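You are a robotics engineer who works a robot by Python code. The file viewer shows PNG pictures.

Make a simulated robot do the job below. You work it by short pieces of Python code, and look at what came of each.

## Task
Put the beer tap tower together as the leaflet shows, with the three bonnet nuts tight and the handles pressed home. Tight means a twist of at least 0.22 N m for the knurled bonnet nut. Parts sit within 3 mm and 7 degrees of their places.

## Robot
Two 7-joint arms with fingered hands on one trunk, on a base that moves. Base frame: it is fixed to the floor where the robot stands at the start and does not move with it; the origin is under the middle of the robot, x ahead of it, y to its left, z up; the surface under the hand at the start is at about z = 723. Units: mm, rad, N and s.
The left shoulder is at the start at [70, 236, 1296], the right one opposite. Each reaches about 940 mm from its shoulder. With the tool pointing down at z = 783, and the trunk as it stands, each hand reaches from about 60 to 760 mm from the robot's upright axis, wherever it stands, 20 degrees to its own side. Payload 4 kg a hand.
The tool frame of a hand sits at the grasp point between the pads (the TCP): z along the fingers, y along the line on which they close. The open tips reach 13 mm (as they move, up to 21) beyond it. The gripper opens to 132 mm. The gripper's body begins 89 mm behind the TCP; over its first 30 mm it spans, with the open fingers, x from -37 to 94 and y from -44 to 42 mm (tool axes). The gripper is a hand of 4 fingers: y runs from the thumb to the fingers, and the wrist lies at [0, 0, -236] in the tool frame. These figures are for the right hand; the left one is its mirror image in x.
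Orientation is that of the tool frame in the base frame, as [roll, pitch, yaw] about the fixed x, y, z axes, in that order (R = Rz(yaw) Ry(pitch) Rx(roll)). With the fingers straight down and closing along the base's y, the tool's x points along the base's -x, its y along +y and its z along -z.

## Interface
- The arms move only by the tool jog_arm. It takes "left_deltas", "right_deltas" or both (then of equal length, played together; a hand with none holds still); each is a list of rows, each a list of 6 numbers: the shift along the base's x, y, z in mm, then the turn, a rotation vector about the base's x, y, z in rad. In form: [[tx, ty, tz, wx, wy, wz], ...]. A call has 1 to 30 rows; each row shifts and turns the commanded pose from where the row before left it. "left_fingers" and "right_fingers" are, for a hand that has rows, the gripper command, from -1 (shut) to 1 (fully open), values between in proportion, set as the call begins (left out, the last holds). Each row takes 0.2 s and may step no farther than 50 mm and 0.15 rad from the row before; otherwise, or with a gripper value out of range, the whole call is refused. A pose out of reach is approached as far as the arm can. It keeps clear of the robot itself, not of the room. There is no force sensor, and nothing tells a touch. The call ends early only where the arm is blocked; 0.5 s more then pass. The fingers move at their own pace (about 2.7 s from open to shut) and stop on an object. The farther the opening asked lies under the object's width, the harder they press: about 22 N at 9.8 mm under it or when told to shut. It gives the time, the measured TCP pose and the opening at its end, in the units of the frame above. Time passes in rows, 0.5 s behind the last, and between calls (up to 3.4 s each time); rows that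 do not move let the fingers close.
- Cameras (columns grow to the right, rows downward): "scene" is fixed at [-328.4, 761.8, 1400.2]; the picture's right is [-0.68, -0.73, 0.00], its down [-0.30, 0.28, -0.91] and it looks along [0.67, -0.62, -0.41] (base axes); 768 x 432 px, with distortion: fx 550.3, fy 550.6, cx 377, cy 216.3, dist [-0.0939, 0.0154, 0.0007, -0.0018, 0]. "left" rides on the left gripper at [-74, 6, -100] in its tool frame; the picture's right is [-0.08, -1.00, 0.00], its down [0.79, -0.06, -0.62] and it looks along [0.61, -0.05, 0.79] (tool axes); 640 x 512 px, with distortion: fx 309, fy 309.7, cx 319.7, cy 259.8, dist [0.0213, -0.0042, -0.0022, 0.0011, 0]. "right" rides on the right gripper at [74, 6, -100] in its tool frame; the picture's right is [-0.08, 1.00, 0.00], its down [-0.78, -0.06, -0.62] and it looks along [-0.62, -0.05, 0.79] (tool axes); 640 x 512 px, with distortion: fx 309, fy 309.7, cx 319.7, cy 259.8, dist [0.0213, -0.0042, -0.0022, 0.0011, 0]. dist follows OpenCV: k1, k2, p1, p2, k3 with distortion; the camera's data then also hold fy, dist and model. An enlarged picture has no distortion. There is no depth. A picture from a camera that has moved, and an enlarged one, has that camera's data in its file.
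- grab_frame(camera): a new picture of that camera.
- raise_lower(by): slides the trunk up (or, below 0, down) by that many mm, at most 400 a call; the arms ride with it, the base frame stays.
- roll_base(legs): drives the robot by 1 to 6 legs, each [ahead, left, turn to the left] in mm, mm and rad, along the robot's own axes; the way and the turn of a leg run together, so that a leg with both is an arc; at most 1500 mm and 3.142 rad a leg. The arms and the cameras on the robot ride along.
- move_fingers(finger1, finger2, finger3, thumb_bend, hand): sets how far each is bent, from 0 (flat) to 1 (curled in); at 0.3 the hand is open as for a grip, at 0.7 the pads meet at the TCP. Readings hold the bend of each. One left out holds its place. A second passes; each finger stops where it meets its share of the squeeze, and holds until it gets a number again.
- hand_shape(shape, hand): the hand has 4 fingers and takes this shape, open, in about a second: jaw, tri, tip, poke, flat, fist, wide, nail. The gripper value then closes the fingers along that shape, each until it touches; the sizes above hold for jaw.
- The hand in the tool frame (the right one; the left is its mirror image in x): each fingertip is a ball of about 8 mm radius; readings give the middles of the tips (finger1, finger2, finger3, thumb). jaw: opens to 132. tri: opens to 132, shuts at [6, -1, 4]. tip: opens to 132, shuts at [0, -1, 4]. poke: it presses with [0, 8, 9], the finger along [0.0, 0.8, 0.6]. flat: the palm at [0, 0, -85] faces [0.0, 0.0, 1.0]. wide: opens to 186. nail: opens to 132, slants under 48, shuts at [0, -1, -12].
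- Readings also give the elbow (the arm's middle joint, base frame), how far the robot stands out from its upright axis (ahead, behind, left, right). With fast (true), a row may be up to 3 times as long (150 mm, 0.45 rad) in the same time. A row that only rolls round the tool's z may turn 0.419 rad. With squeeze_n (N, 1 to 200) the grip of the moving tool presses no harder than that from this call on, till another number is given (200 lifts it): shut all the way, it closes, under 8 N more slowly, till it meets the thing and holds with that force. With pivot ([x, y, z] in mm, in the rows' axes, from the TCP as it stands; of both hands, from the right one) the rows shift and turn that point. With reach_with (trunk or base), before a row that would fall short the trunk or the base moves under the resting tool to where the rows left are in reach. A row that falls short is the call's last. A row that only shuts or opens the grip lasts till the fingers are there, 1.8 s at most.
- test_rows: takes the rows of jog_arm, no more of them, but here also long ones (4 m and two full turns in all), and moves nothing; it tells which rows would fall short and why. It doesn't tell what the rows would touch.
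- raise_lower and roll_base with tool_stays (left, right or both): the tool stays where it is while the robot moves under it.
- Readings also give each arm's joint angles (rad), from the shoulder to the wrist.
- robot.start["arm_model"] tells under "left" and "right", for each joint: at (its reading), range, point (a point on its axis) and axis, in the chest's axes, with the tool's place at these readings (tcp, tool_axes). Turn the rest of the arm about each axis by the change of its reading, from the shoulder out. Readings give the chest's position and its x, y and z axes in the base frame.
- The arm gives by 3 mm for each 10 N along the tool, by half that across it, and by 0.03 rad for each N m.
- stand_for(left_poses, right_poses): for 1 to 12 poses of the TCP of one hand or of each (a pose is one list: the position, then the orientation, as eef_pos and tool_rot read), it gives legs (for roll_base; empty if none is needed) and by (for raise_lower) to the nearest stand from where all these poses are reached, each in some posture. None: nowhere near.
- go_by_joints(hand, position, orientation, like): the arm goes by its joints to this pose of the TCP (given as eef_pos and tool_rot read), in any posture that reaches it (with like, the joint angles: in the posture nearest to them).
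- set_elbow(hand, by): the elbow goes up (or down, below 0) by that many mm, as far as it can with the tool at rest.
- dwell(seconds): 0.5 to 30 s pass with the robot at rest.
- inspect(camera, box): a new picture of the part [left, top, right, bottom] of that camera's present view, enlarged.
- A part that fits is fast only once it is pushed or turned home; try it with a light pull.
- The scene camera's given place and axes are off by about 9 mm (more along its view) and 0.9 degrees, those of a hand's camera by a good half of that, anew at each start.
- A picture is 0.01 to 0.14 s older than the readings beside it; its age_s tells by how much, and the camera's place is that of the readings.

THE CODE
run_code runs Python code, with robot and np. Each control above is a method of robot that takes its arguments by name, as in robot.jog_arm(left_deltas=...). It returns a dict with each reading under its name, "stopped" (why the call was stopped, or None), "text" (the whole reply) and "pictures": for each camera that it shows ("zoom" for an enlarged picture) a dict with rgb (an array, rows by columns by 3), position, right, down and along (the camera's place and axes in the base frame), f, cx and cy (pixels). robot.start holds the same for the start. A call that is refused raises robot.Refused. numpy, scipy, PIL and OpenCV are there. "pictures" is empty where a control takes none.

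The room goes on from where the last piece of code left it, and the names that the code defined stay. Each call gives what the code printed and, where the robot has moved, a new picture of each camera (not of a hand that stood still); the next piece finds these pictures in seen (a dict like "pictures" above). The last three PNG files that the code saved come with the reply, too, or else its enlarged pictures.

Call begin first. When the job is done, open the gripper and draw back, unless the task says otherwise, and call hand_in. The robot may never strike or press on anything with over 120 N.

Request:
begin()

```text
The code runs in /workdir/runs/start0.
t: 0.0
left_eef_pos: [397.8, 101.5, 1198.9]
left_tool_rot: [-3.141, -0.001, 3.141]
left_finger_gap: 131.6
left_shape: jaw
left_bend: [0.3, 0.3, 0.3, 0.3]
left_fingertips: [[-22.9, 72.9, 5.5], [-0.1, 74.0, 4.8], [22.3, 73.9, 4.2], [0.4, -76.2, 3.5]]
left_joint angles: [2.3, 0.529, -1.681, 2.121, -1.459, 0.668, -1.546]
left_elbow: [307.4, 382.7, 1502.5]
right_eef_pos: [477.6, -291.9, 1202.5]
right_tool_rot: [-3.141, -0.001, 3.141]
right_finger_gap: 131.8
right_shape: jaw
right_bend: [0.3, 0.3, 0.3, 0.3]
right_fingertips: [[23.3, 73.7, 4.6], [-0.2, 73.9, 5.8], [-23.3, 73.7, 5.7], [-0.4, -74.8, 3.6]]
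right_joint angles: [-0.387, 2.522, 0.576, 1.934, -1.152, 0.768, 1.007]
right_elbow: [206.1, -424.9, 1558.3]
trunk travel left (down, up): [-775.0, 165.0]
robot x, y, heading: [-1.9, 0.2, 0.004]
stands out: [533.0, 288.0, 449.0, 507.0]
chest position: [4.2, -1.2, 1295.5]
chest axes: [[1.0, 0.0, -0.003], [0.0, 1.0, 0.0005], [0.003, -0.0005, 1.0]]
at 0 s; pictures: scene, right, left
```

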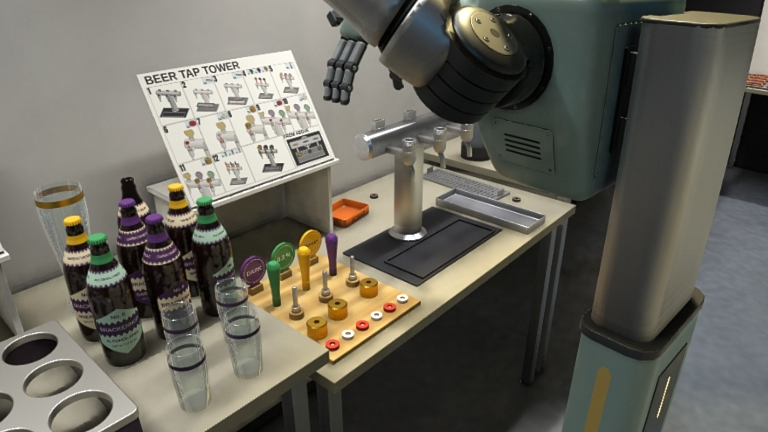

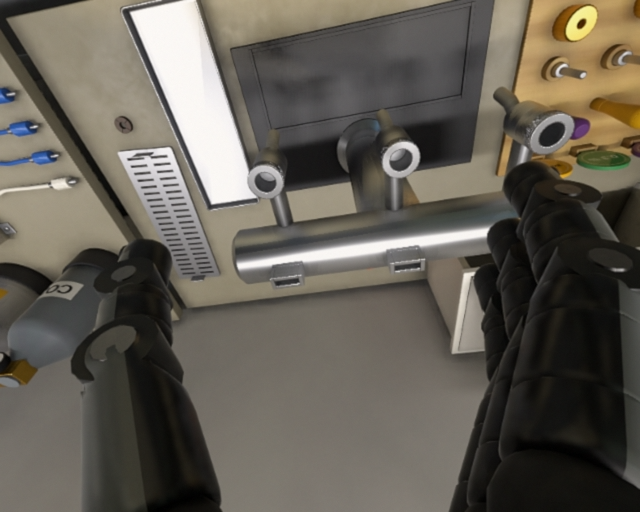

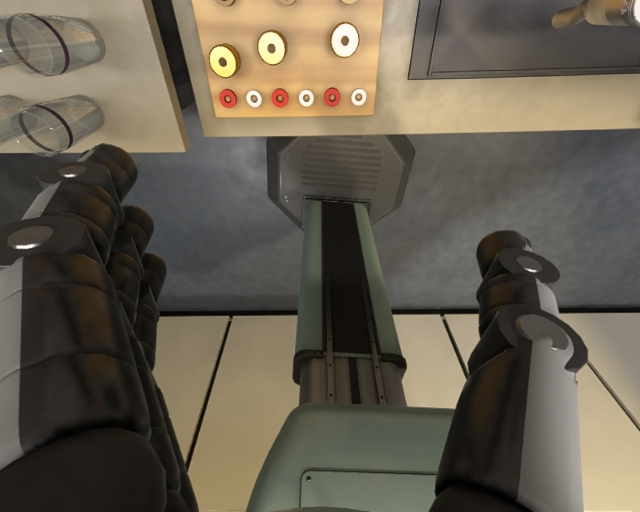

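```python
r=robot.inspect(camera="scene", box=[130,45,345,205])
r=robot.inspect(camera="scene", box=[225,220,430,370])
r=robot.inspect(camera="scene", box=[340,100,540,290])
print(r['pictures']['zoom']['rgb'].shape)
print(robot.start.keys())
print(robot.start['arm_model'])
```

```text
(435, 768, 3)
dict_keys(['stopped', 'text', 't', 'left_eef_pos', 'left_tool_rot', 'left_finger_gap', 'left_shape', 'left_bend', 'left_fingertips', 'left_joint angles', 'left_elbow', 'right_eef_pos', 'right_tool_rot', 'right_finger_gap', 'right_shape', 'right_bend', 'right_fingertips', 'right_joint angles', 'right_elbow', 'trunk travel left (down, up)', 'robot x, y, heading', 'stands out', 'chest position', 'chest axes', 'pictures', 'arm_model'])
{'left': {'at': [2.29947, 0.52849, -1.68128, 2.12092, -1.45962, 0.66916, -1.54566], 'range': [[-1.15192, 2.96706], [-0.40143, 2.56563], [-2.56563, 2.56563], [0.03491, 2.51327], [-1.46608, 1.46608], [-2.00713, 2.00713], [-3.00197, 3.00197]], 'point': [[66.1, 162.9, 0.4], [66.1, 236.1, 0.4], [133.1, 288.7, 60.5], [303.3, 384.4, 208.7], [340.4, 105.0, 204.2], [389.3, 103.7, 142.9], [389.6, 103.6, 87.9]], 'axis': [[0.0, -1.0, 0.0005], [-0.6681, 0.0004, 0.7441], [-0.6426, -0.5044, -0.5768], [0.6227, 0.0949, -0.7767], [-0.7812, 0.0187, -0.624], [0.0247, 0.9997, -0.001], [-0.0046, 0.0011, 1.0]], 'slides': [False, False, False, False, False, False, False], 'tcp': [390.4, 103.4, -93.5], 'tool_axes': [[-1.0, -0.0004, -0.0046], [-0.0003, 1.0, -0.0011], [0.0046, -0.0011, -1.0]]}, 'right': {'at': [-0.38729, 2.52252, 0.57613, 1.93417, -1.15262, 0.76847, 1.00653], 'range': [[-1.15192, 2.96706], [-0.40143, 2.56563], [-2.56563, 2.56563], [0.03491, 2.51327], [-1.46608, 1.46608], [-2.00713, 2.00713], [-3.00197, 3.00197]], 'point': [[66.1, -161.6, 0.6], [66.1, -234.9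, 0.6], [97.9, -295.3, 79.3], [200.3, -422.4, 262.3], [423.5, -260.6, 203.3], [469.8, -289.8, 147.1], [470.1, -289.8, 92.1]], 'axis': [[0.0, -1.0, 0.0005], [-0.9271, 0.0002, 0.3749], [0.3053, -0.58, 0.7552], [-0.3226, 0.6832, 0.6551], [0.6039, -0.3844, 0.6983], [0.5351, 0.8448, 0.0023], [0.005, -0.0004, -1.0]], 'slides': [False, False, False, False, False, False, False], 'tcp': [471.0, -289.9, -89.2], 'tool_axes': [[-1.0, 0.0004, -0.005], [0.0004, 1.0, -0.0004], [0.005, -0.0004, -1.0]]}}
at 0 s; pictures: 002_zoom.png, 003_zoom.png, 004_zoom.png
```

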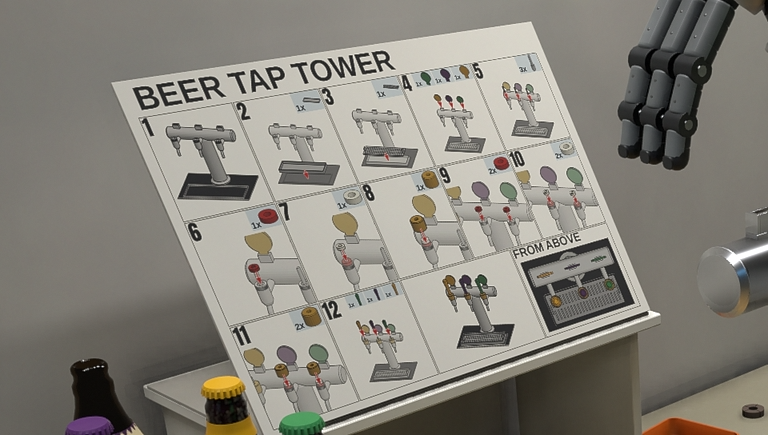

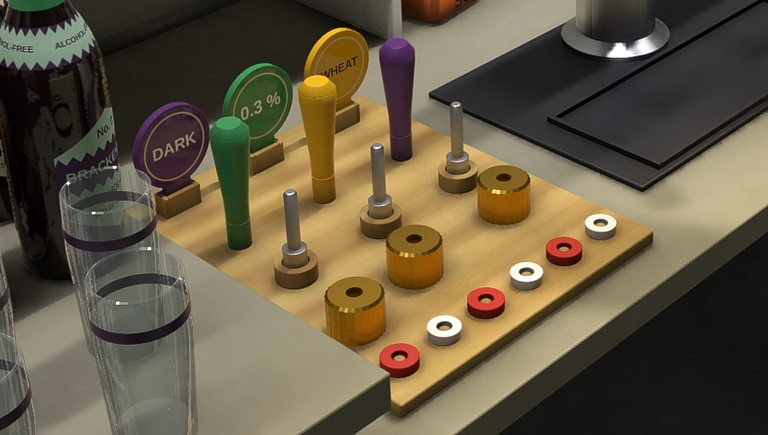

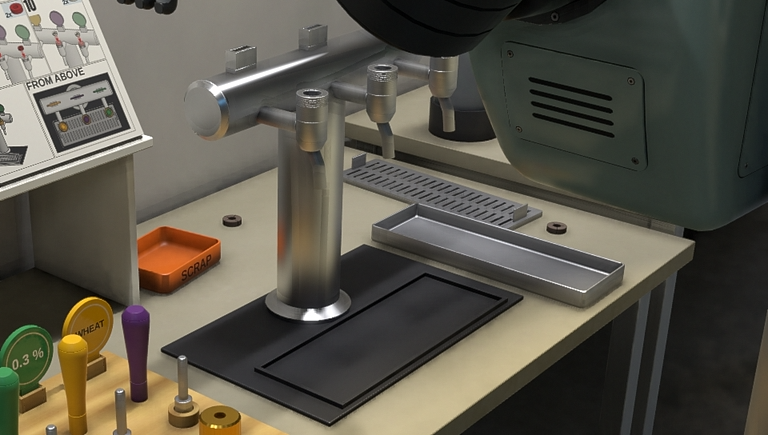

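```python
r=robot.inspect(camera="scene", box=[160,65,240,125])
r=robot.inspect(camera="scene", box=[225,55,310,115])
r=robot.inspect(camera="scene", box=[170,105,260,170])
```

```text
at 0 s; pictures: 005_zoom.png, 006_zoom.png, 007_zoom.png
```

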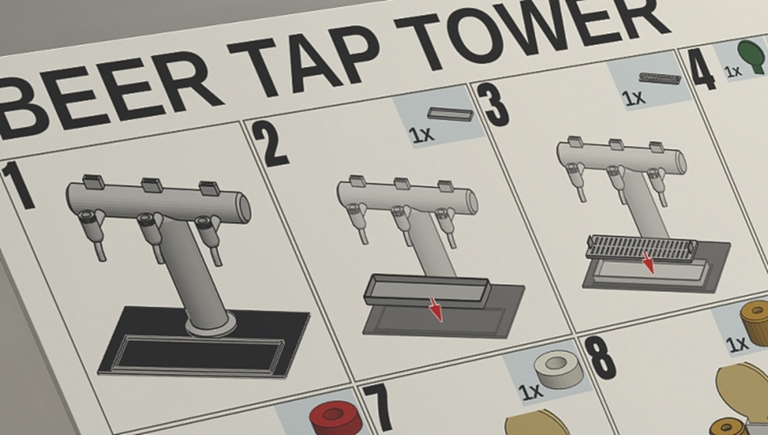

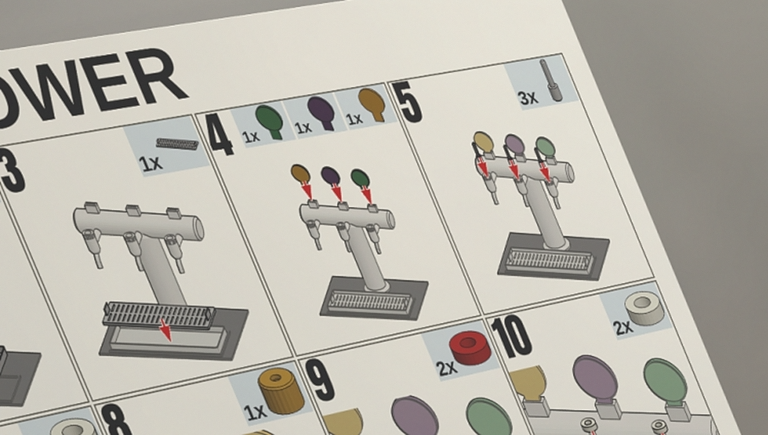

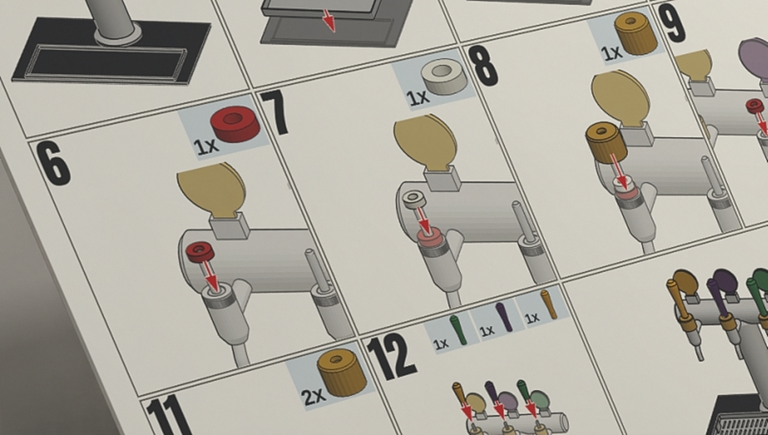

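```python
r=robot.inspect(camera="scene", box=[240,90,325,145])
r=robot.inspect(camera="scene", box=[180,145,265,205])
r=robot.inspect(camera="scene", box=[250,125,340,185])
```

```text
at 0 s; pictures: 008_zoom.png, 009_zoom.png, 010_zoom.png
```

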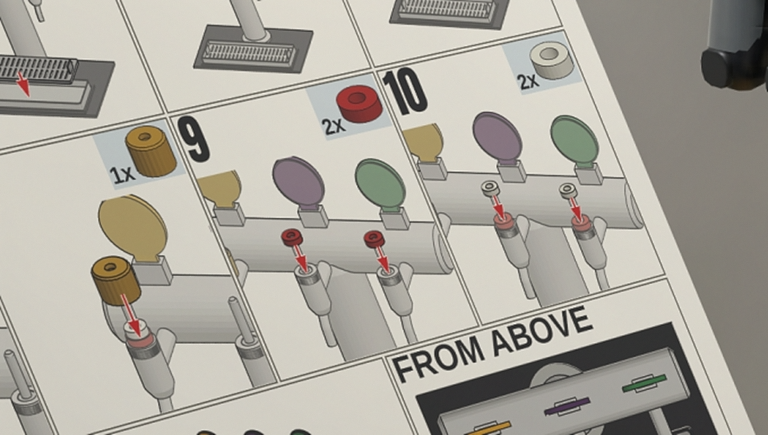

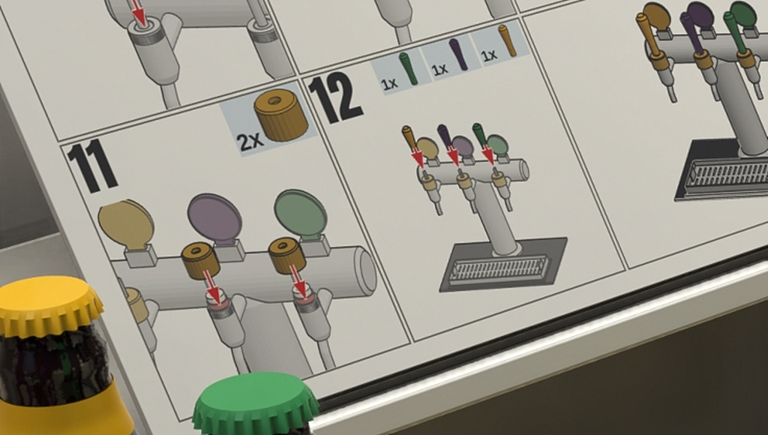

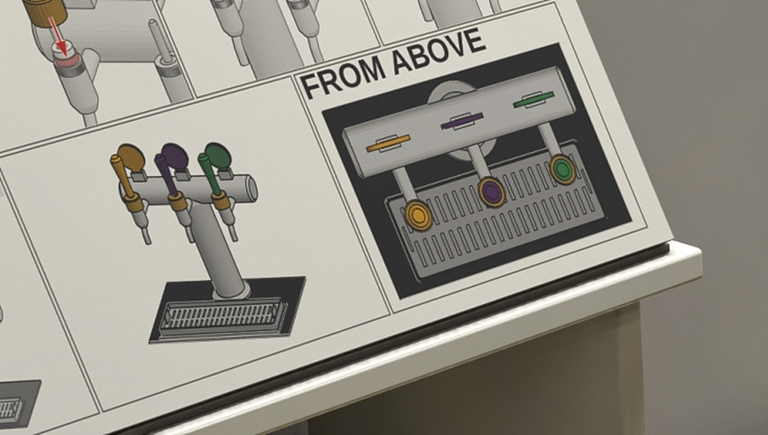

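```python
import cv2, pickle, os
from scipy.spatial.transform import Rotation as Rot
from scipy.optimize import least_squares
from PIL import Image
np.set_printoptions(precision=3, suppress=True, linewidth=160)
P=robot.start['pictures']
for k,v in P.items():
    print(k,{a:(b if a!='rgb' else b.shape) for a,b in v.items()})
print(os.listdir('.'))
def Rm(rpy): return Rot.from_euler('xyz',rpy).as_matrix()
def camK(p):
    return np.array([[p['f'],0,p['cx']],[0,p.get('fy',p['f']),p['cy']],[0,0,1.]]), np.array(p.get('dist',[0,0,0,0,0]),float)
def camR(p):
    return np.array([p['right'],p['down'],p['along']],float).T
def ray(p,uv):
    K,d=camK(p)
    n=cv2.undistortPoints(np.array([[uv]],float),K,d)[0,0]
    v=camR(p)@np.array([n[0],n[1],1.]); return np.array(p['position'],float), v/np.linalg.norm(v)
def onz(p,uv,z):
    o,v=ray(p,uv); return o+v*(z-o[2])/v[2]
def proj(p,X):
    X=np.atleast_2d(np.array(X,float)); K,d=camK(p)
    Xc=(X-np.array(p['position']))@camR(p)
    return cv2.projectPoints(Xc,np.zeros(3),np.zeros(3),K,d)[0][:,0]
def tri(obs):
    A=np.zeros((3,3));b=np.zeros(3);rs=[]
    for p,uv in obs:
        o,v=ray(p,uv);M=np.eye(3)-np.outer(v,v);A+=M;b+=M@o;rs.append((o,M))
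    X=np.linalg.solve(A,b)
    return X,[round(float(np.linalg.norm(M@(X-o))),2) for o,M in rs]
S=P['scene'];Rr=P['right'];L=P['left']
print('tapL',tri([(S,(408,141)),(Rr,(551,133))]))
print('tapM',tri([(S,(439,130)),(Rr,(401,157))]))
print('tapR',tri([(S,(466,125)),(Rr,(266,181))]))
print('nut R',tri([(S,(369,283)),(Rr,(582,22)),(L,(345,39))]))
print('nut L',tri([(S,(317,321)),(L,(223,60))]))
print('washer L',tri([(S,(332,343)),(L,(228,98))]))
print('washer R',tri([(S,(402,297)),(L,(359,97))]))
print('old washer',tri([(S,(516,198)),(Rr,(123,124))]))
```

```text
scene {'position': array([-328.4,  761.8, 1400.2]), 'right': array([-0.681, -0.733,  0.   ]), 'down': array([-0.303,  0.281, -0.911]), 'along': array([ 0.667, -0.62 , -0.413]), 'f': 550.3, 'cx': 377.0, 'cy': 216.3, 'fy': 550.6, 'dist': array([-0.094,  0.015,  0.001, -0.002,  0.   ]), 'model': 'radial', 'age_s': 0.024, 'rgb': (432, 768, 3)}
right {'position': array([ 405.4, -284.7, 1301.5]), 'right': array([0.078, 0.997, 0.002]), 'down': array([ 0.785, -0.063,  0.616]), 'along': array([ 0.615, -0.046, -0.787]), 'f': 309.0, 'cx': 319.7, 'cy': 259.8, 'fy': 309.7, 'dist': array([ 0.021, -0.004, -0.002,  0.001,  0.   ]), 'model': 'radial', 'age_s': 0.039, 'rgb': (512, 640, 3)}
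left {'position': array([ 471.1,  108.9, 1301.3]), 'right': array([ 0.079, -0.997,  0.001]), 'down': array([-0.783, -0.061,  0.619]), 'along': array([-0.617, -0.049, -0.786]), 'f': 309.0, 'cx': 319.7, 'cy': 259.8, 'fy': 309.7, 'dist': array([ 0.021, -0.004, -0.002,  0.001,  0.   ]), 'model': 'radial', 'age_s': 0.051, 'rgb': (512, 640, 3)}
['now.json', '.link', '.new', '.mark', '.shown', 'printed.txt', 'pics']
tapL (array([ 497.378, -103.882, 1042.657]), [2.76, 2.76])
tapM (array([ 506.508, -221.46 , 1044.361]), [3.65, 3.65])
tapR (array([ 521.111, -341.522, 1033.56 ]), [1.76, 1.76])
nut R (array([444.844,  69.4  , 768.153]), [1.72, 0.92, 2.02])
nut L (array([406.079, 241.877, 770.996]), [1.83, 1.83])
washer L (array([353.569, 246.19 , 749.439]), [0.87, 0.87])
washer R (array([372.329,  37.873, 752.739]), [0.65, 0.65])
old washer (array([ 524.038, -620.422,  752.582]), [1.31, 1.31])
at 0 s; pictures: none, as the robot has not moved
```

```python
ST={'r':robot.start}
LOG=[]
def upd(r):
    if 'right_eef_pos' in r: ST['r']=r
    if r.get('stopped'): print('STOPPED:',r['stopped'])
    return r
def pose(h):
    r=ST['r']; return np.array(r[h+'_eef_pos'],float), Rm(r[h+'_tool_rot'])
def show(h=None):
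    r=ST['r']
    for k in ([h] if h else ['left','right']):
        print(k,'pos',r[k+'_eef_pos'],'rot',r[k+'_tool_rot'],'gap',r[k+'_finger_gap'],'q',r[k+'_joint angles'],'elb',r[k+'_elbow'])
    print('t',r['t'],'chest',r['chest position'])
def Rz(a): return Rot.from_euler('z',a,degrees=True).as_matrix()
def Ry(a): return Rot.from_euler('y',a,degrees=True).as_matrix()
def Rx(a): return Rot.from_euler('x',a,degrees=True).as_matrix()
D0=np.array([[-1,0,0],[0,1,0],[0,0,-1.]])
def rows_between(p0,R0,p1,R1,step=35,astep=0.11,nmin=1):
    dp=np.array(p1,float)-p0; w=Rot.from_matrix(R1@R0.T).as_rotvec()
    n=max(nmin,int(np.ceil(np.linalg.norm(dp)/step)),int(np.ceil(np.linalg.norm(w)/astep)))
    return [list(np.r_[dp,w]/n)]*n
def jog(h,rows,**kw):
    r=None
    if 'f' in kw: kw[h+'_fingers']=kw.pop('f')
    for i in range(0,len(rows),30):
        r=upd(robot.jog_arm(**{h+'_deltas':[[float(x) for x in a] for a in rows[i:i+30]]},**kw))
        if r.get('stopped'): break
    return r
def goto(h,p,R=None,step=35,astep=0.11,**kw):
    p0,R0=pose(h)
    if R is None: R=R0
    r=jog(h,rows_between(p0,R0,p,R,step,astep),**kw)
    p1,R1=pose(h)
    print(h,'err',p1-np.array(p),np.degrees(Rot.from_matrix(R1@R.T).as_rotvec()))
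    return r
def test(h,*pr):
    p0,R0=pose(h);rows=[]
    for p,R in pr:
        rows+=rows_between(p0,R0,p,R,1000,0.8);p0,R0=np.array(p,float),R
    r=robot.test_rows(**{h+'_deltas':[[float(x) for x in a] for a in rows]})
    print(r['text']); return r
def snap(cam,box=None):
    r=robot.grab_frame(camera=cam) if box is None else robot.inspect(camera=cam,box=[int(b) for b in box])
    p=r['pictures'][cam if box is None else 'zoom']; p=dict(p); p['cam']=cam
    if cam!='scene': p['tcp'],p['Rt']=pose(cam)
    LOG.append(p); return p
test('right',([480,-450,1200],Ry(30)@D0))
r=goto('right',[480,-450,1200],Ry(30)@D0)
show(); print(r['text']); print(r['pictures'].keys())
```

```text
right hand would fall short: row 1 (row 1: joint 2, 5 at its end (1 is at the shoulder); short by 92.0 mm and 0.314 rad; another posture of the arm reaches the last pose; with reach_with the robot looks for a place from which the rows are in reach)
right fingertips at the last pose, as now bent (base frame): [[457.0, -375.0, 1208.0], [477.0, -375.0, 1197.0], [497.0, -375.0, 1185.0], [477.0, -524.0, 1198.0]]
right err [-1.3 94.2  1.7] [  0.136 -18.082  -0.077]
left pos [395.9, 102.1, 1200.1] rot [-3.141, 0.001, 3.141] gap 131.6 q [2.302, 0.527, -1.679, 2.121, -1.461, 0.674, -1.546] elb [305.6, 379.3, 1505.1]
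right pos [478.7, -355.8, 1201.7] rot [3.139, -0.208, -3.142] gap 131.8 q [-0.539, 2.56, 0.525, 1.632, -1.454, 0.906, 0.564] elb [245.2, -410.5, 1539.3]
t 1.1 chest [2.3, -0.6, 1294.5]
t: 1.1
left_eef_pos: [395.9, 102.1, 1200.1]
left_tool_rot: [-3.141, 0.001, 3.141]
left_finger_gap: 131.6
left_shape: jaw
left_bend: [0.3, 0.3, 0.3, 0.3]
left_fingertips: [[-22.9, 72.9, 5.5], [-0.1, 74.0, 4.8], [22.3, 73.9, 4.2], [0.4, -76.2, 3.5]]
left_joint angles: [2.302, 0.527, -1.679, 2.121, -1.461, 0.674, -1.546]
left_elbow: [305.6, 379.3, 1505.1]
right_eef_pos: [478.7, -355.8, 1201.7]
right_tool_rot: [3.139, -0.208, -3.142]
right_finger_gap: 131.8
right_shape: jaw
right_bend: [0.3, 0.3, 0.3, 0.3]
right_fingertips: [[23.3, 73.7, 4.6], [-0.2, 73.9, 5.8], [-23.3, 73.7, 5.7], [-0.4, -74.8, 3.6]]
right_joint angles: [-0.539, 2.56, 0.525, 1.632, -1.454, 0.906, 0.564]
right_elbow: [245.2, -410.5, 1539.3]
right hand out of reach, approached as far as the arm can: row 3 (row 3: joint 2, 5 at its end (1 is at the shoulder); short by 30.0 mm and 0.105 rad)
right joints allow a turn about the tool's z of: [2.443, -3.491]
trunk travel left (down, up): [-775.0, 165.0]
robot x, y, heading: [-1.9, 0.2, 0.004]
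stands out: [588.0, 288.0, 449.0, 497.0]
chest position: [2.3, -0.6, 1294.5]
chest axes: [[1.0, 0.0, -0.0024], [0.0, 1.0, 0.0004], [0.0024, -0.0004, 1.0]]
dict_keys([])
at 1 s; pictures: scene, right
```

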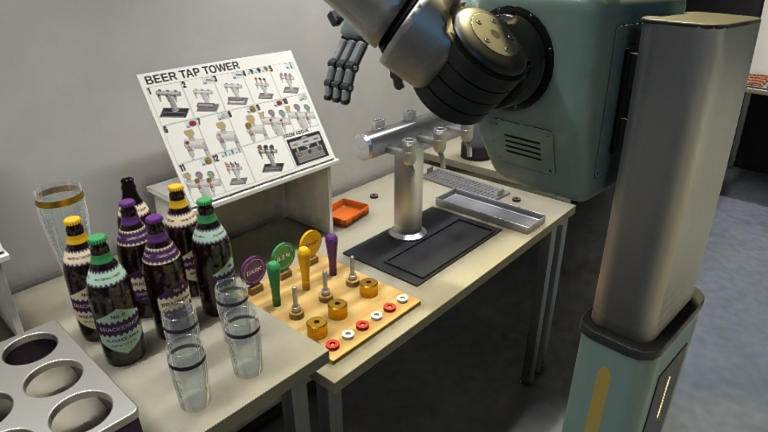

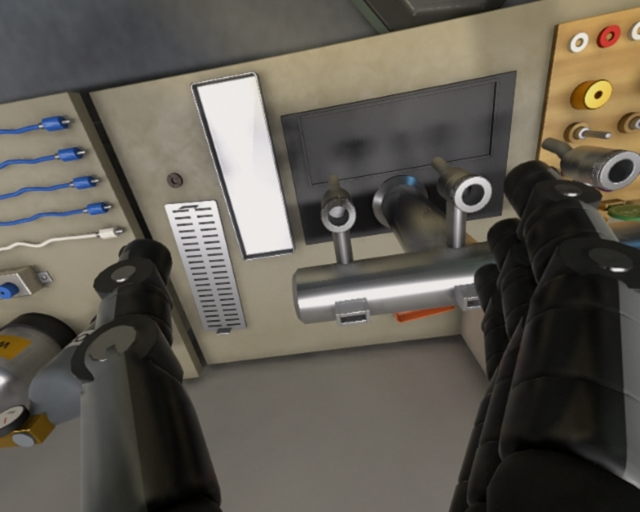

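```python
AM=robot.start['arm_model']
def rotax(a,t):
    K=np.array([[0,-a[2],a[1]],[a[2],0,-a[0]],[-a[1],a[0],0]]);return np.eye(3)+np.sin(t)*K+(1-np.cos(t))*K@K
MOD={}
for h in AM:
    m=AM[h]; ax=np.array(m['axis']);ax/=np.linalg.norm(ax,axis=1)[:,None]
    U,_,Vt=np.linalg.svd(np.array(m['tool_axes']).T)
    MOD[h]=dict(at=np.array(m['at']),rng=np.array(m['range']),pt=np.array(m['point']),ax=ax,tcp=np.array(m['tcp']),R=U@Vt)
def fk(h,q,full=False):
    m=MOD[h];R=np.eye(3);t=np.zeros(3);pts=[];axs=[]
    for i in range(7):
        pts.append(R@m['pt'][i]+t);axs.append(R@m['ax'][i])
        Ri=rotax(m['ax'][i],q[i]-m['at'][i]); ti=m['pt'][i]-Ri@m['pt'][i]
        t=R@ti+t;R=R@Ri
    p=R@m['tcp']+t;Rt=R@m['R']
    return (p,Rt,np.array(pts),np.array(axs)) if full else (p,Rt)
def chest():
    r=ST['r'];return np.array(r['chest position']),np.array(r['chest axes']).T
def qnow(h): return np.array(ST['r'][h+'_joint angles'])
for h in MOD:
    c,C=chest();p,R=fk(h,qnow(h));print(c+C@p,pose(h)[0],Rot.from_matrix((C@R).T@pose(h)[1]).magnitude())
    p,R,pts,axs=fk(h,np.zeros(7),True);print(p,R,pts,axs,sep='\n')
def ik(h,p,R,q0,c=None,C=None,it=80,center=0.15):
    if c is None: c,C=chest()
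    if C is None: C=np.eye(3)
    pt=C.T@(np.array(p,float)-c);Rt=C.T@R;m=MOD[h];q=np.array(q0,float);lo,hi=m['rng'].T;mid=(lo+hi)/2
    for k in range(it):
        pp,RR,pts,axs=fk(h,q,True)
        e=np.r_[(pt-pp)/300,Rot.from_matrix(Rt@RR.T).as_rotvec()]
        J=np.vstack([np.cross(axs,pp-pts).T/300,axs.T])
        Jp=J.T@np.linalg.inv(J@J.T+1e-3*np.eye(6))
        g=np.exp(-(q-lo)/0.25)-np.exp(-(hi-q)/0.25)
        dq=Jp@e+((np.eye(7)-np.linalg.pinv(J)@J)@g*center if k<it-12 else 0)
        s=np.abs(dq).max()
        if s>0.4:dq*=0.4/s
        q=np.clip(q+dq,lo,hi)
        if s<2e-3 and np.linalg.norm(e)<1e-3: break
    pp,RR,pts,axs=fk(h,q,True)
    err=np.linalg.norm(pt-pp)+300*Rot.from_matrix(Rt@RR.T).magnitude()
    return q,err,min((q-lo).min(),(hi-q).min()),c+C@pts[3]
def iks(h,p,R,c=None,C=None,n=14,seed=0):
    rg=np.random.default_rng(seed);lo,hi=MOD[h]['rng'].T;out=[]
    for i in range(n):
        q,e,mg,el=ik(h,p,R,qnow(h) if i==0 else lo+(hi-lo)*rg.uniform(.1,.9,7),c,C)
        if e<2 and not any(np.abs(q-o[0]).max()<0.4 for o in out): out.append((q,mg,el))
    return sorted(out,key=lambda o:-o[1])
import time
t=time.time()
for o in iks('right',[506,-221,1070],D0): print(o)
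print(time.time()-t)
```

```text
[ 391.345  102.411 1201.34 ] [ 395.9  102.1 1200.1] 0.001225596663083713
[  68.912  235.603 -941.984]
[[ 0.     1.     0.003]
 [ 1.    -0.    -0.001]
 [-0.001  0.003 -1.   ]]
[[  66.1    162.9      0.4  ]
 [  66.127  236.1      0.339]
 [  66.415  236.053 -103.909]
 [  98.52   235.939 -346.93 ]
 [  67.967  235.678 -627.157]
 [  68.23   235.665 -705.583]
 [  68.352  235.672 -760.583]]
[[ 0.    -1.     0.   ]
 [ 1.     0.     0.003]
 [-0.003  0.001  1.   ]
 [-0.    -1.     0.001]
 [ 1.    -0.     0.003]
 [ 0.    -1.     0.001]
 [-0.003  0.001  1.   ]]
[ 474.306 -355.101 1203.751] [ 478.7 -355.8 1201.7] 0.00405577114982622
[  69.1   -235.177 -941.685]
[[ 0.     1.     0.003]
 [ 1.    -0.    -0.   ]
 [-0.     0.003 -1.   ]]
[[  66.1   -161.6      0.6  ]
 [  66.114 -234.9      0.603]
 [  66.417 -234.968 -103.575]
 [  98.586 -235.074 -346.668]
 [  68.072 -235.064 -626.931]
 [  68.378 -235.066 -705.383]
 [  68.545 -235.118 -760.384]]
[[ 0.    -1.     0.   ]
 [-1.     0.    -0.003]
 [ 0.003 -0.    -1.   ]
 [-0.    -1.     0.   ]
 [-1.     0.    -0.003]
 [-0.    -1.     0.   ]
 [ 0.003 -0.    -1.   ]]
(array([ 2.239,  0.634, -2.231,  1.91 , -1.181,  0.419,  1.181]), np.float64(0.2847190626888423), array([ 311.477, -421.283, 1462.426]))
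(array([-0.84 ,  2.547,  0.813,  1.922, -1.091,  0.453,  1.208]), np.float64(0.01813506462151615), array([ 306.509, -411.014, 1479.637]))
1.070387840270996
at 1 s; pictures: none, as the robot has not moved
```

```python
T={'tapL':[497,-104,1060],'tapM':[506,-221,1060],'tapR':[521,-341,1060],'tapMhi':[506,-221,1200],'slotR':[590,-335,1130],'wL':[354,246,750],'wR':[372,38,750],'bdg':[590,250,800],'tray':[480,-470,750],'grate':[640,-570,750]}
for cz in (1296,1440):
  for h in ('right','left'):
    print('---',h,cz)
    for k,p in T.items():
        o=iks(h,p,D0,c=np.array([4,0,cz]),n=6)
        print(k,[(np.round(a[0][:6],1).tolist(),round(float(a[1]),2)) for a in o[:2]])
```

```text
--- right 1296
tapL [([2.2, 0.4, -2.2, 1.9, -1.1, 0.4], 0.4)]
tapM [([2.2, 0.6, -2.2, 1.9, -1.2, 0.4], 0.29), ([-0.9, 2.5, 0.8, 1.9, -1.1, 0.4], 0.02)]
tapR [([2.2, 0.9, -2.3, 1.8, -1.3, 0.4], 0.17), ([-0.8, 2.4, 0.6, 1.8, -1.1, 0.5], 0.17)]
tapMhi [([2.5, 0.5, -2.3, 1.8, -1.3, 0.7], 0.21)]
slotR [([2.3, 0.6, -2.4, 1.4, -1.3, 0.6], 0.15)]
wL []
wR [([1.3, 0.0, -2.1, 1.6, -1.1, -0.3], 0.39)]
bdg []
tray [([1.3, 1.1, -1.9, 1.4, -1.0, -0.0], 0.52), ([1.4, -0.0, 2.2, 1.4, 0.9, -0.0], 0.38)]
grate []
--- left 1296
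tapL [([2.1, -0.2, -2.0, 1.4, -1.1, 0.6], 0.23)]
tapM []
tapR []
tapMhi []
slotR []
wL [([1.2, 0.9, -2.0, 2.0, -1.0, -0.5], 0.46)]
wR [([1.3, 0.2, -2.1, 1.8, -1.0, -0.3], 0.42)]
bdg [([1.5, 0.5, -2.1, 1.3, -1.0, 0.1], 0.45), ([1.6, -0.4, 2.3, 1.3, 0.8, 0.2], 0.01)]
tray []
grate []
--- right 1440
tapL [([1.8, 0.4, -2.1, 1.8, -1.1, 0.1], 0.41)]
tapM [([1.8, 0.7, -2.2, 1.8, -1.1, 0.1], 0.36)]
tapR [([1.8, 0.9, -2.1, 1.7, -1.2, 0.1], 0.3), ([-1.1, 2.4, 0.5, 1.8, -0.8, 0.3], 0.09)]
tapMhi [([2.2, 0.6, -2.2, 1.9, -1.2, 0.4], 0.29), ([-0.9, 2.5, 0.8, 1.9, -1.1, 0.4], 0.02)]
slotR [([1.9, 0.7, -2.2, 1.5, -1.2, 0.3], 0.26), ([-1.0, 2.5, 0.6, 1.5, -0.9, 0.5], 0.02)]
wL []
wR [([0.8, 0.0, -1.8, 1.1, -1.0, -0.5], 0.41)]
bdg []
tray [([0.9, 0.7, -1.9, 0.8, -0.7, 0.1], 0.67), ([0.3, 0.3, 0.4, 0.9, -0.4, -1.2], 0.67)]
grate []
--- left 1440
tapL [([1.7, -0.2, -2.1, 1.3, -1.1, 0.3], 0.21)]
tapM []
tapR []
tapMhi []
slotR []
wL [([0.9, 0.7, -2.0, 1.6, -0.7, -0.5], 0.58), ([-0.2, 0.2, -0.0, 1.6, -0.7, -1.3], 0.58)]
wR [([0.9, 0.2, -1.9, 1.3, -0.9, -0.5], 0.54), ([-0.0, 0.1, -0.6, 1.4, -0.2, -1.4], 0.45)]
bdg [([1.2, 0.3, -2.1, 0.8, -0.8, 0.2], 0.43), ([1.2, -0.3, 2.1, 0.7, 0.9, 0.1], 0.15)]
tray []
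grate []
at 1 s; pictures: none, as the robot has not moved
```

```python
r=upd(robot.raise_lower(by=140)); show()
c,C=chest()
tp=[380,-400,1300]
o=iks('right',tp,D0)
for a in o: print(a)
qg=[a for a in o if a[0][1]<1.5 and a[0][2]<0][0][0]
q0=qnow('right')
for s in np.linspace(0,1,11):
    p,R,pts,axs=fk('right',q0+(qg-q0)*s,True);print(round(s,1),c+p,c+pts[3],R[:,2])
```

```text
left pos [398.8, 103.0, 1337.9] rot [-3.141, -0.002, 3.141] gap 131.6 q [2.299, 0.529, -1.681, 2.122, -1.461, 0.67, -1.545] elb [305.8, 384.8, 1640.0]
right pos [480.1, -355.7, 1339.7] rot [3.141, -0.21, -3.142] gap 131.8 q [-0.545, 2.555, 0.532, 1.634, -1.457, 0.899, 0.564] elb [248.4, -414.8, 1675.4]
t 3.4 chest [5.0, -0.2, 1434.4]
(array([-0.001,  2.303,  0.124,  2.195, -1.165,  0.638,  0.808]), np.float64(0.26234615921715543), array([ 102.578, -490.827, 1669.683]))
(array([ 2.662, -0.318,  2.179,  2.219,  0.785,  0.707,  1.275]), np.float64(0.0838373107473745), array([ 243.121, -151.157, 1726.247]))
Traceback (most recent call last):
  File "code8", line 7, in <module>
    qg=[a for a in o if a[0][1]<1.5 and a[0][2]<0][0][0]
       ~~~~~~~~~~~~~~~~~~~~~~~~~~~~~~~~~~~~~~~~~~~^^^
IndexError: list index out of range
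at 3 s; pictures: scene, right, left
```

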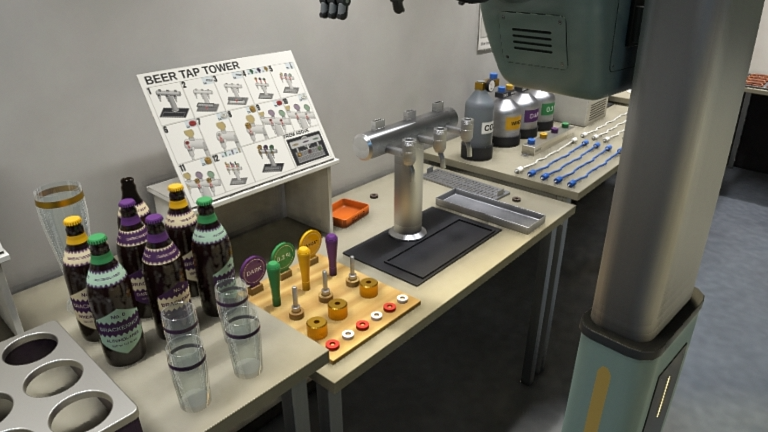

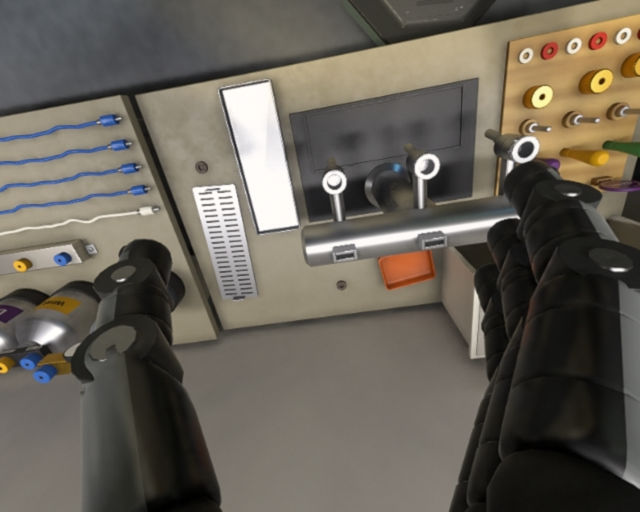

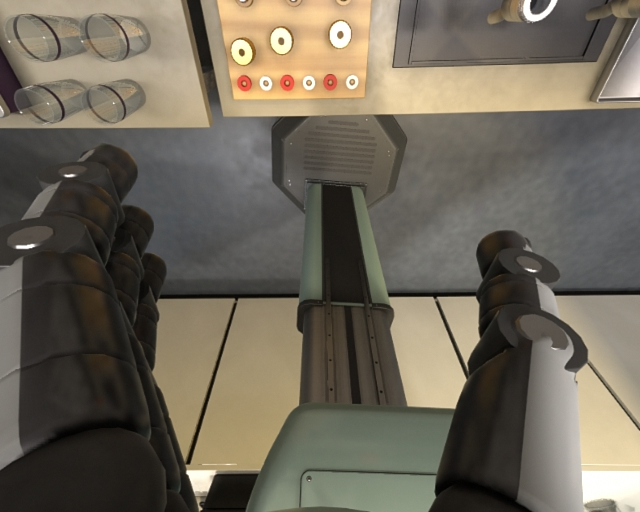

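```python
c,C=chest()
tp=[450,-260,1300]
qg,e,mg,el=ik('right',tp,D0,[2.3,0.5,-2.2,1.9,-1.2,0.6,1.2]);print(qg,e,mg,el)
q0=qnow('right')
for s in np.linspace(0,1,11):
    p,R,pts,axs=fk('right',q0+(qg-q0)*s,True);print(round(s,1),c+p,c+pts[3],R[:,2])
```

```text
[ 2.541  0.775 -2.258  2.073 -1.318  0.592  1.139] 0.0008905257187215488 0.14789356168245837 [ 237.568 -460.773 1642.068]
0.0 [ 477.065 -354.658 1342.769] [ 248.068 -413.983 1676.524] [-0.202 -0.    -0.979]
0.1 [ 436.583 -451.921 1370.99 ] [ 159.931 -469.771 1677.264] [-0.071  0.083 -0.994]
0.2 [ 391.483 -505.119 1355.314] [  87.147 -516.534 1640.404] [ 0.038  0.217 -0.976]
0.3 [ 368.628 -509.895 1311.679] [  45.505 -551.897 1578.657] [ 0.114  0.377 -0.919]
0.4 [ 374.976 -471.636 1266.505] [  42.366 -574.303 1510.945] [ 0.136  0.532 -0.836]
0.5 [ 398.881 -404.22  1239.665] [  74.698 -583.161 1457.198] [ 0.092  0.646 -0.758]
0.6 [ 422.37  -326.938 1235.124] [ 130.163 -578.847 1432.975] [-0.001  0.686 -0.727]
0.7 [ 434.808 -260.286 1244.019] [ 190.751 -562.561 1445.606] [-0.097  0.635 -0.767]
0.8 [ 438.432 -221.526 1256.362] [ 237.638 -536.076 1492.836] [-0.141  0.49  -0.86 ]
0.9 [ 442.426 -221.018 1271.939] [ 255.738 -501.432 1564.041] [-0.103  0.268 -0.958]
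1.0 [ 450.497 -260.095 1301.829] [ 236.795 -460.627 1643.248] [ 0.004 -0.001 -1.   ]
at 3 s; pictures: none, as the robot has not moved
```

```python
def rpy(R): return Rot.from_matrix(R).as_euler('xyz').tolist()
def gj(h,p,R,like=None):
    kw={} if like is None else {'like':[float(x) for x in like]}
    r=upd(robot.go_by_joints(hand=h,position=[float(x) for x in p],orientation=rpy(R),**kw))
    p1,R1=pose(h);print(h,'err',p1-np.array(p),np.degrees(Rot.from_matrix(R1@R.T).as_rotvec()));return r
gj('right',tp,D0,qg); show()
print(ST['r']['text'][-600:])
for a in (-90,90): test('left',([400,200,1250],Rz(a)@D0),([400,200,1250],Rz(2*a)@D0))
```

```text
right err [-0.6  0.6 -0.2] [-0.034  0.172  0.149]
left pos [398.4, 102.9, 1339.9] rot [-3.141, -0.001, 3.141] gap 131.6 q [2.302, 0.529, -1.682, 2.121, -1.459, 0.672, -1.546] elb [308.1, 387.5, 1644.8]
right pos [449.4, -259.4, 1299.8] rot [-3.141, -0.003, -3.139] gap 131.8 q [2.539, 0.778, -2.244, 2.082, -1.326, 0.593, 1.143] elb [233.8, -460.9, 1640.5]
t 11.2 chest [4.3, -0.9, 1435.0]
8]
right_eef_pos: [449.4, -259.4, 1299.8]
right_tool_rot: [-3.141, -0.003, -3.139]
right_finger_gap: 131.8
right_shape: jaw
right_bend: [0.3, 0.3, 0.3, 0.3]
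right_fingertips: [[23.3, 73.7, 4.6], [-0.2, 73.9, 5.8], [-23.3, 73.7, 5.7], [-0.4, -74.8, 3.6]]
right_joint angles: [2.539, 0.778, -2.244, 2.082, -1.326, 0.593, 1.143]
right_elbow: [233.8, -460.9, 1640.5]
trunk travel left (down, up): [-915.0, 25.0]
robot x, y, heading: [-1.9, 0.2, 0.004]
stands out: [503.0, 288.0, 449.0, 544.0]
chest position: [4.3, -0.9, 1435.0]
chest axes: [[1.0, 0.0, -0.003], [0.0, 1.0, 0.0006], [0.003, -0.0006, 1.0]]
left hand would fall short: row 2, 3, 4 (row 2: joint 3, 7 at its end (1 is at the shoulder); short by 11.0 mm and 0.14 rad; another posture of the arm reaches the last pose; with reach_with the robot looks for a place from which the rows are in reach)
left fingertips at the last pose, as now bent (base frame): [[375.0, 126.0, 1245.0], [398.0, 126.0, 1245.0], [421.0, 126.0, 1245.0], [398.0, 276.0, 1246.0]]
every row is in reach
left fingertips at the last pose, as now bent (base frame): [[375.0, 126.0, 1245.0], [398.0, 126.0, 1245.0], [421.0, 126.0, 1245.0], [398.0, 276.0, 1246.0]]
at 11 s; pictures: scene, right
```

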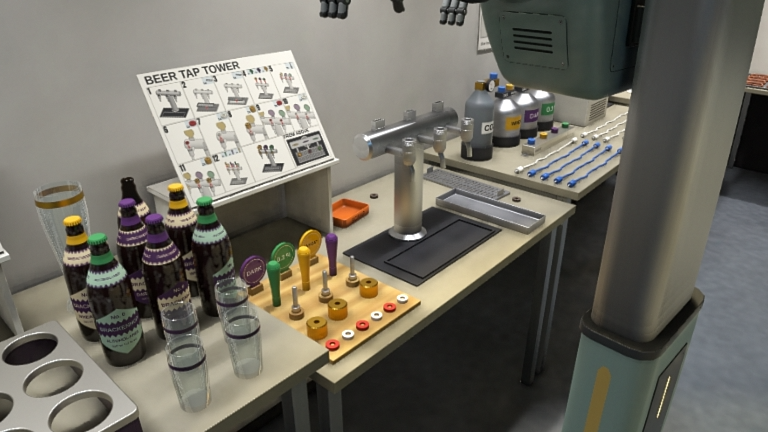

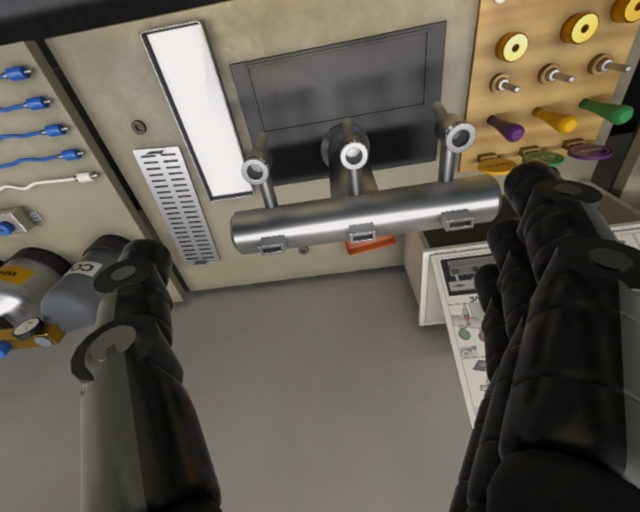

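```python
DL=Rz(180)@D0
goto('left',[400,200,1250],Rz(90)@D0)
goto('left',[400,170,1150],DL)
test('left',([400,150,1030],Ry(15)@DL))
goto('left',[400,150,1030],Ry(15)@DL); show('left')
p=snap('left')
print(p['position'],p['Rt'].T@(p['position']-p['tcp']),p['Rt'].T@camR(p))
```

```text
left err [-2.2 -0.1  0.3] [ 0.115  0.206 -0.183]
left err [-1.1  0.  -0.8] [ 0.024 -0.286  0.229]
every row is in reach
left fingertips at the last pose, as now bent (base frame): [[377.0, 76.0, 1031.0], [399.0, 76.0, 1025.0], [421.0, 76.0, 1019.0], [399.0, 226.0, 1027.0]]
left err [ 1.6 -0.7  1.2] [0.365 0.126 0.016]
left pos [401.6, 149.3, 1031.2] rot [-3.135, 0.264, 0.002] gap 131.6 q [1.792, 0.482, -2.201, 1.939, -1.065, 0.258, 1.391] elb [386.4, 372.8, 1488.0]
t 20.8 chest [4.8, -1.5, 1435.5]
[ 354.8  143.9 1147. ] [-75.406   4.65  -99.606] [[-0.077  0.784  0.616]
 [-0.997 -0.06  -0.048]
 [-0.001 -0.618  0.786]]
at 21 s; pictures: scene, left
```

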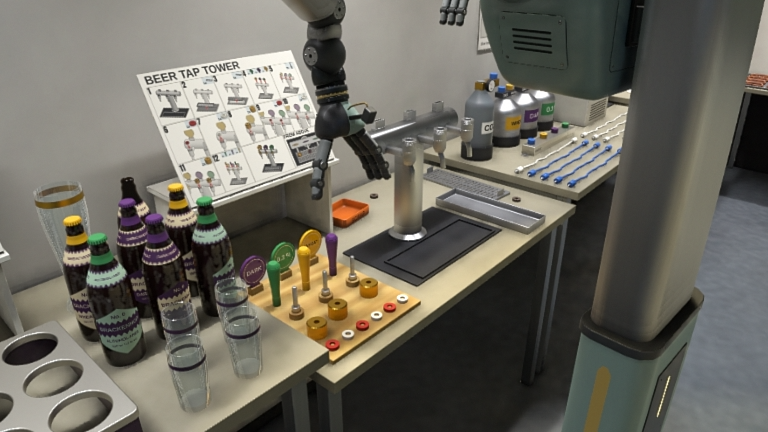

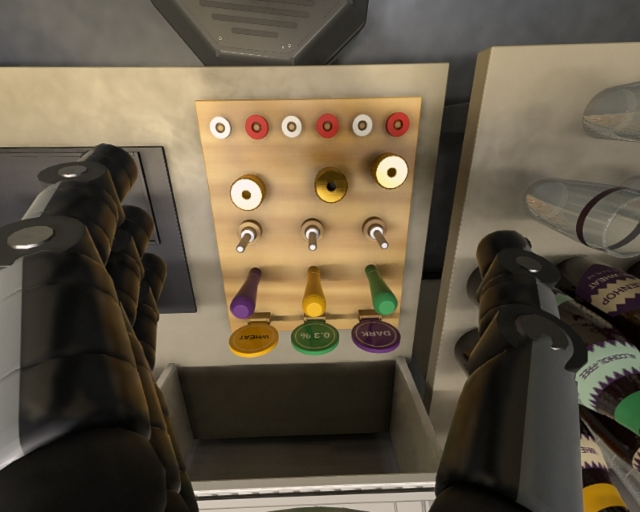

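```python
CALL=[LOG[-1]]
z=snap('left',[190,90,440,290])
for pos,R in [([380,150,960],Ry(20)@DL),([330,150,950],Ry(0)@DL),([400,110,960],Rz(35)@Ry(15)@DL),([400,170,1000],Rz(-35)@Ry(15)@DL),([440,150,980],Ry(35)@DL),([420,150,1020],Rx(15)@Ry(20)@DL)]:
    goto('left',pos,R); p=snap('left'); CALL.append(p)
    print(p['Rt'].T@(p['position']-p['tcp']),np.degrees(Rot.from_matrix((p['Rt'].T@camR(p))@(CALL[0]['Rt'].T@camR(CALL[0])).T).as_rotvec()))
def sheet(ims,name,cols=3,scale=1):
    ims=[np.asarray(i) for i in ims];H=max(i.shape[0] for i in ims);W=max(i.shape[1] for i in ims)
    rows=(len(ims)+cols-1)//cols;out=np.zeros((H*rows,W*cols,3),np.uint8)
    for k,i in enumerate(ims): out[(k//cols)*H:(k//cols)*H+i.shape[0],(k%cols)*W:(k%cols)*W+i.shape[1]]=i
    if scale!=1: out=cv2.resize(out,None,fx=scale,fy=scale,interpolation=cv2.INTER_AREA if scale<1 else cv2.INTER_CUBIC)
    Image.fromarray(out).save(name)
sheet([p['rgb'] for p in CALL[1:]],'a.png')
Image.fromarray(z['rgb']).save('b.png')
```

```text
left err [-0.6  1.8 -2.2] [-0.194 -0.118 -0.102]
[ -73.691    5.469 -101.469] [-0.085 -0.103 -0.053]
left err [-1.6 -1.4  2.7] [-0.091  0.229 -0.172]
[-73.385   5.478 -99.999] [ 0.062 -0.132 -0.059]
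left err [ 1.9  1.7 -1.1] [0.033 0.107 0.156]
[ -74.785    5.219 -100.833] [-0.028  0.056  0.051]
left err [-1.9 -1.4  0. ] [-0.156  0.124 -0.126]
[-74.649   5.335 -99.648] [-0.143 -0.096  0.032]
left err [ 0.7  1.9 -1.1] [-0.028 -0.221 -0.267]
[ -75.377    6.481 -101.053] [-0.069 -0.111 -0.007]
left err [ 0.3 -0.2  0.9] [ 0.442 -0.17   0.144]
[ -75.775    4.824 -100.151] [0.007 0.025 0.102]
at 32 s; pictures: scene, left, a.png, b.png
```

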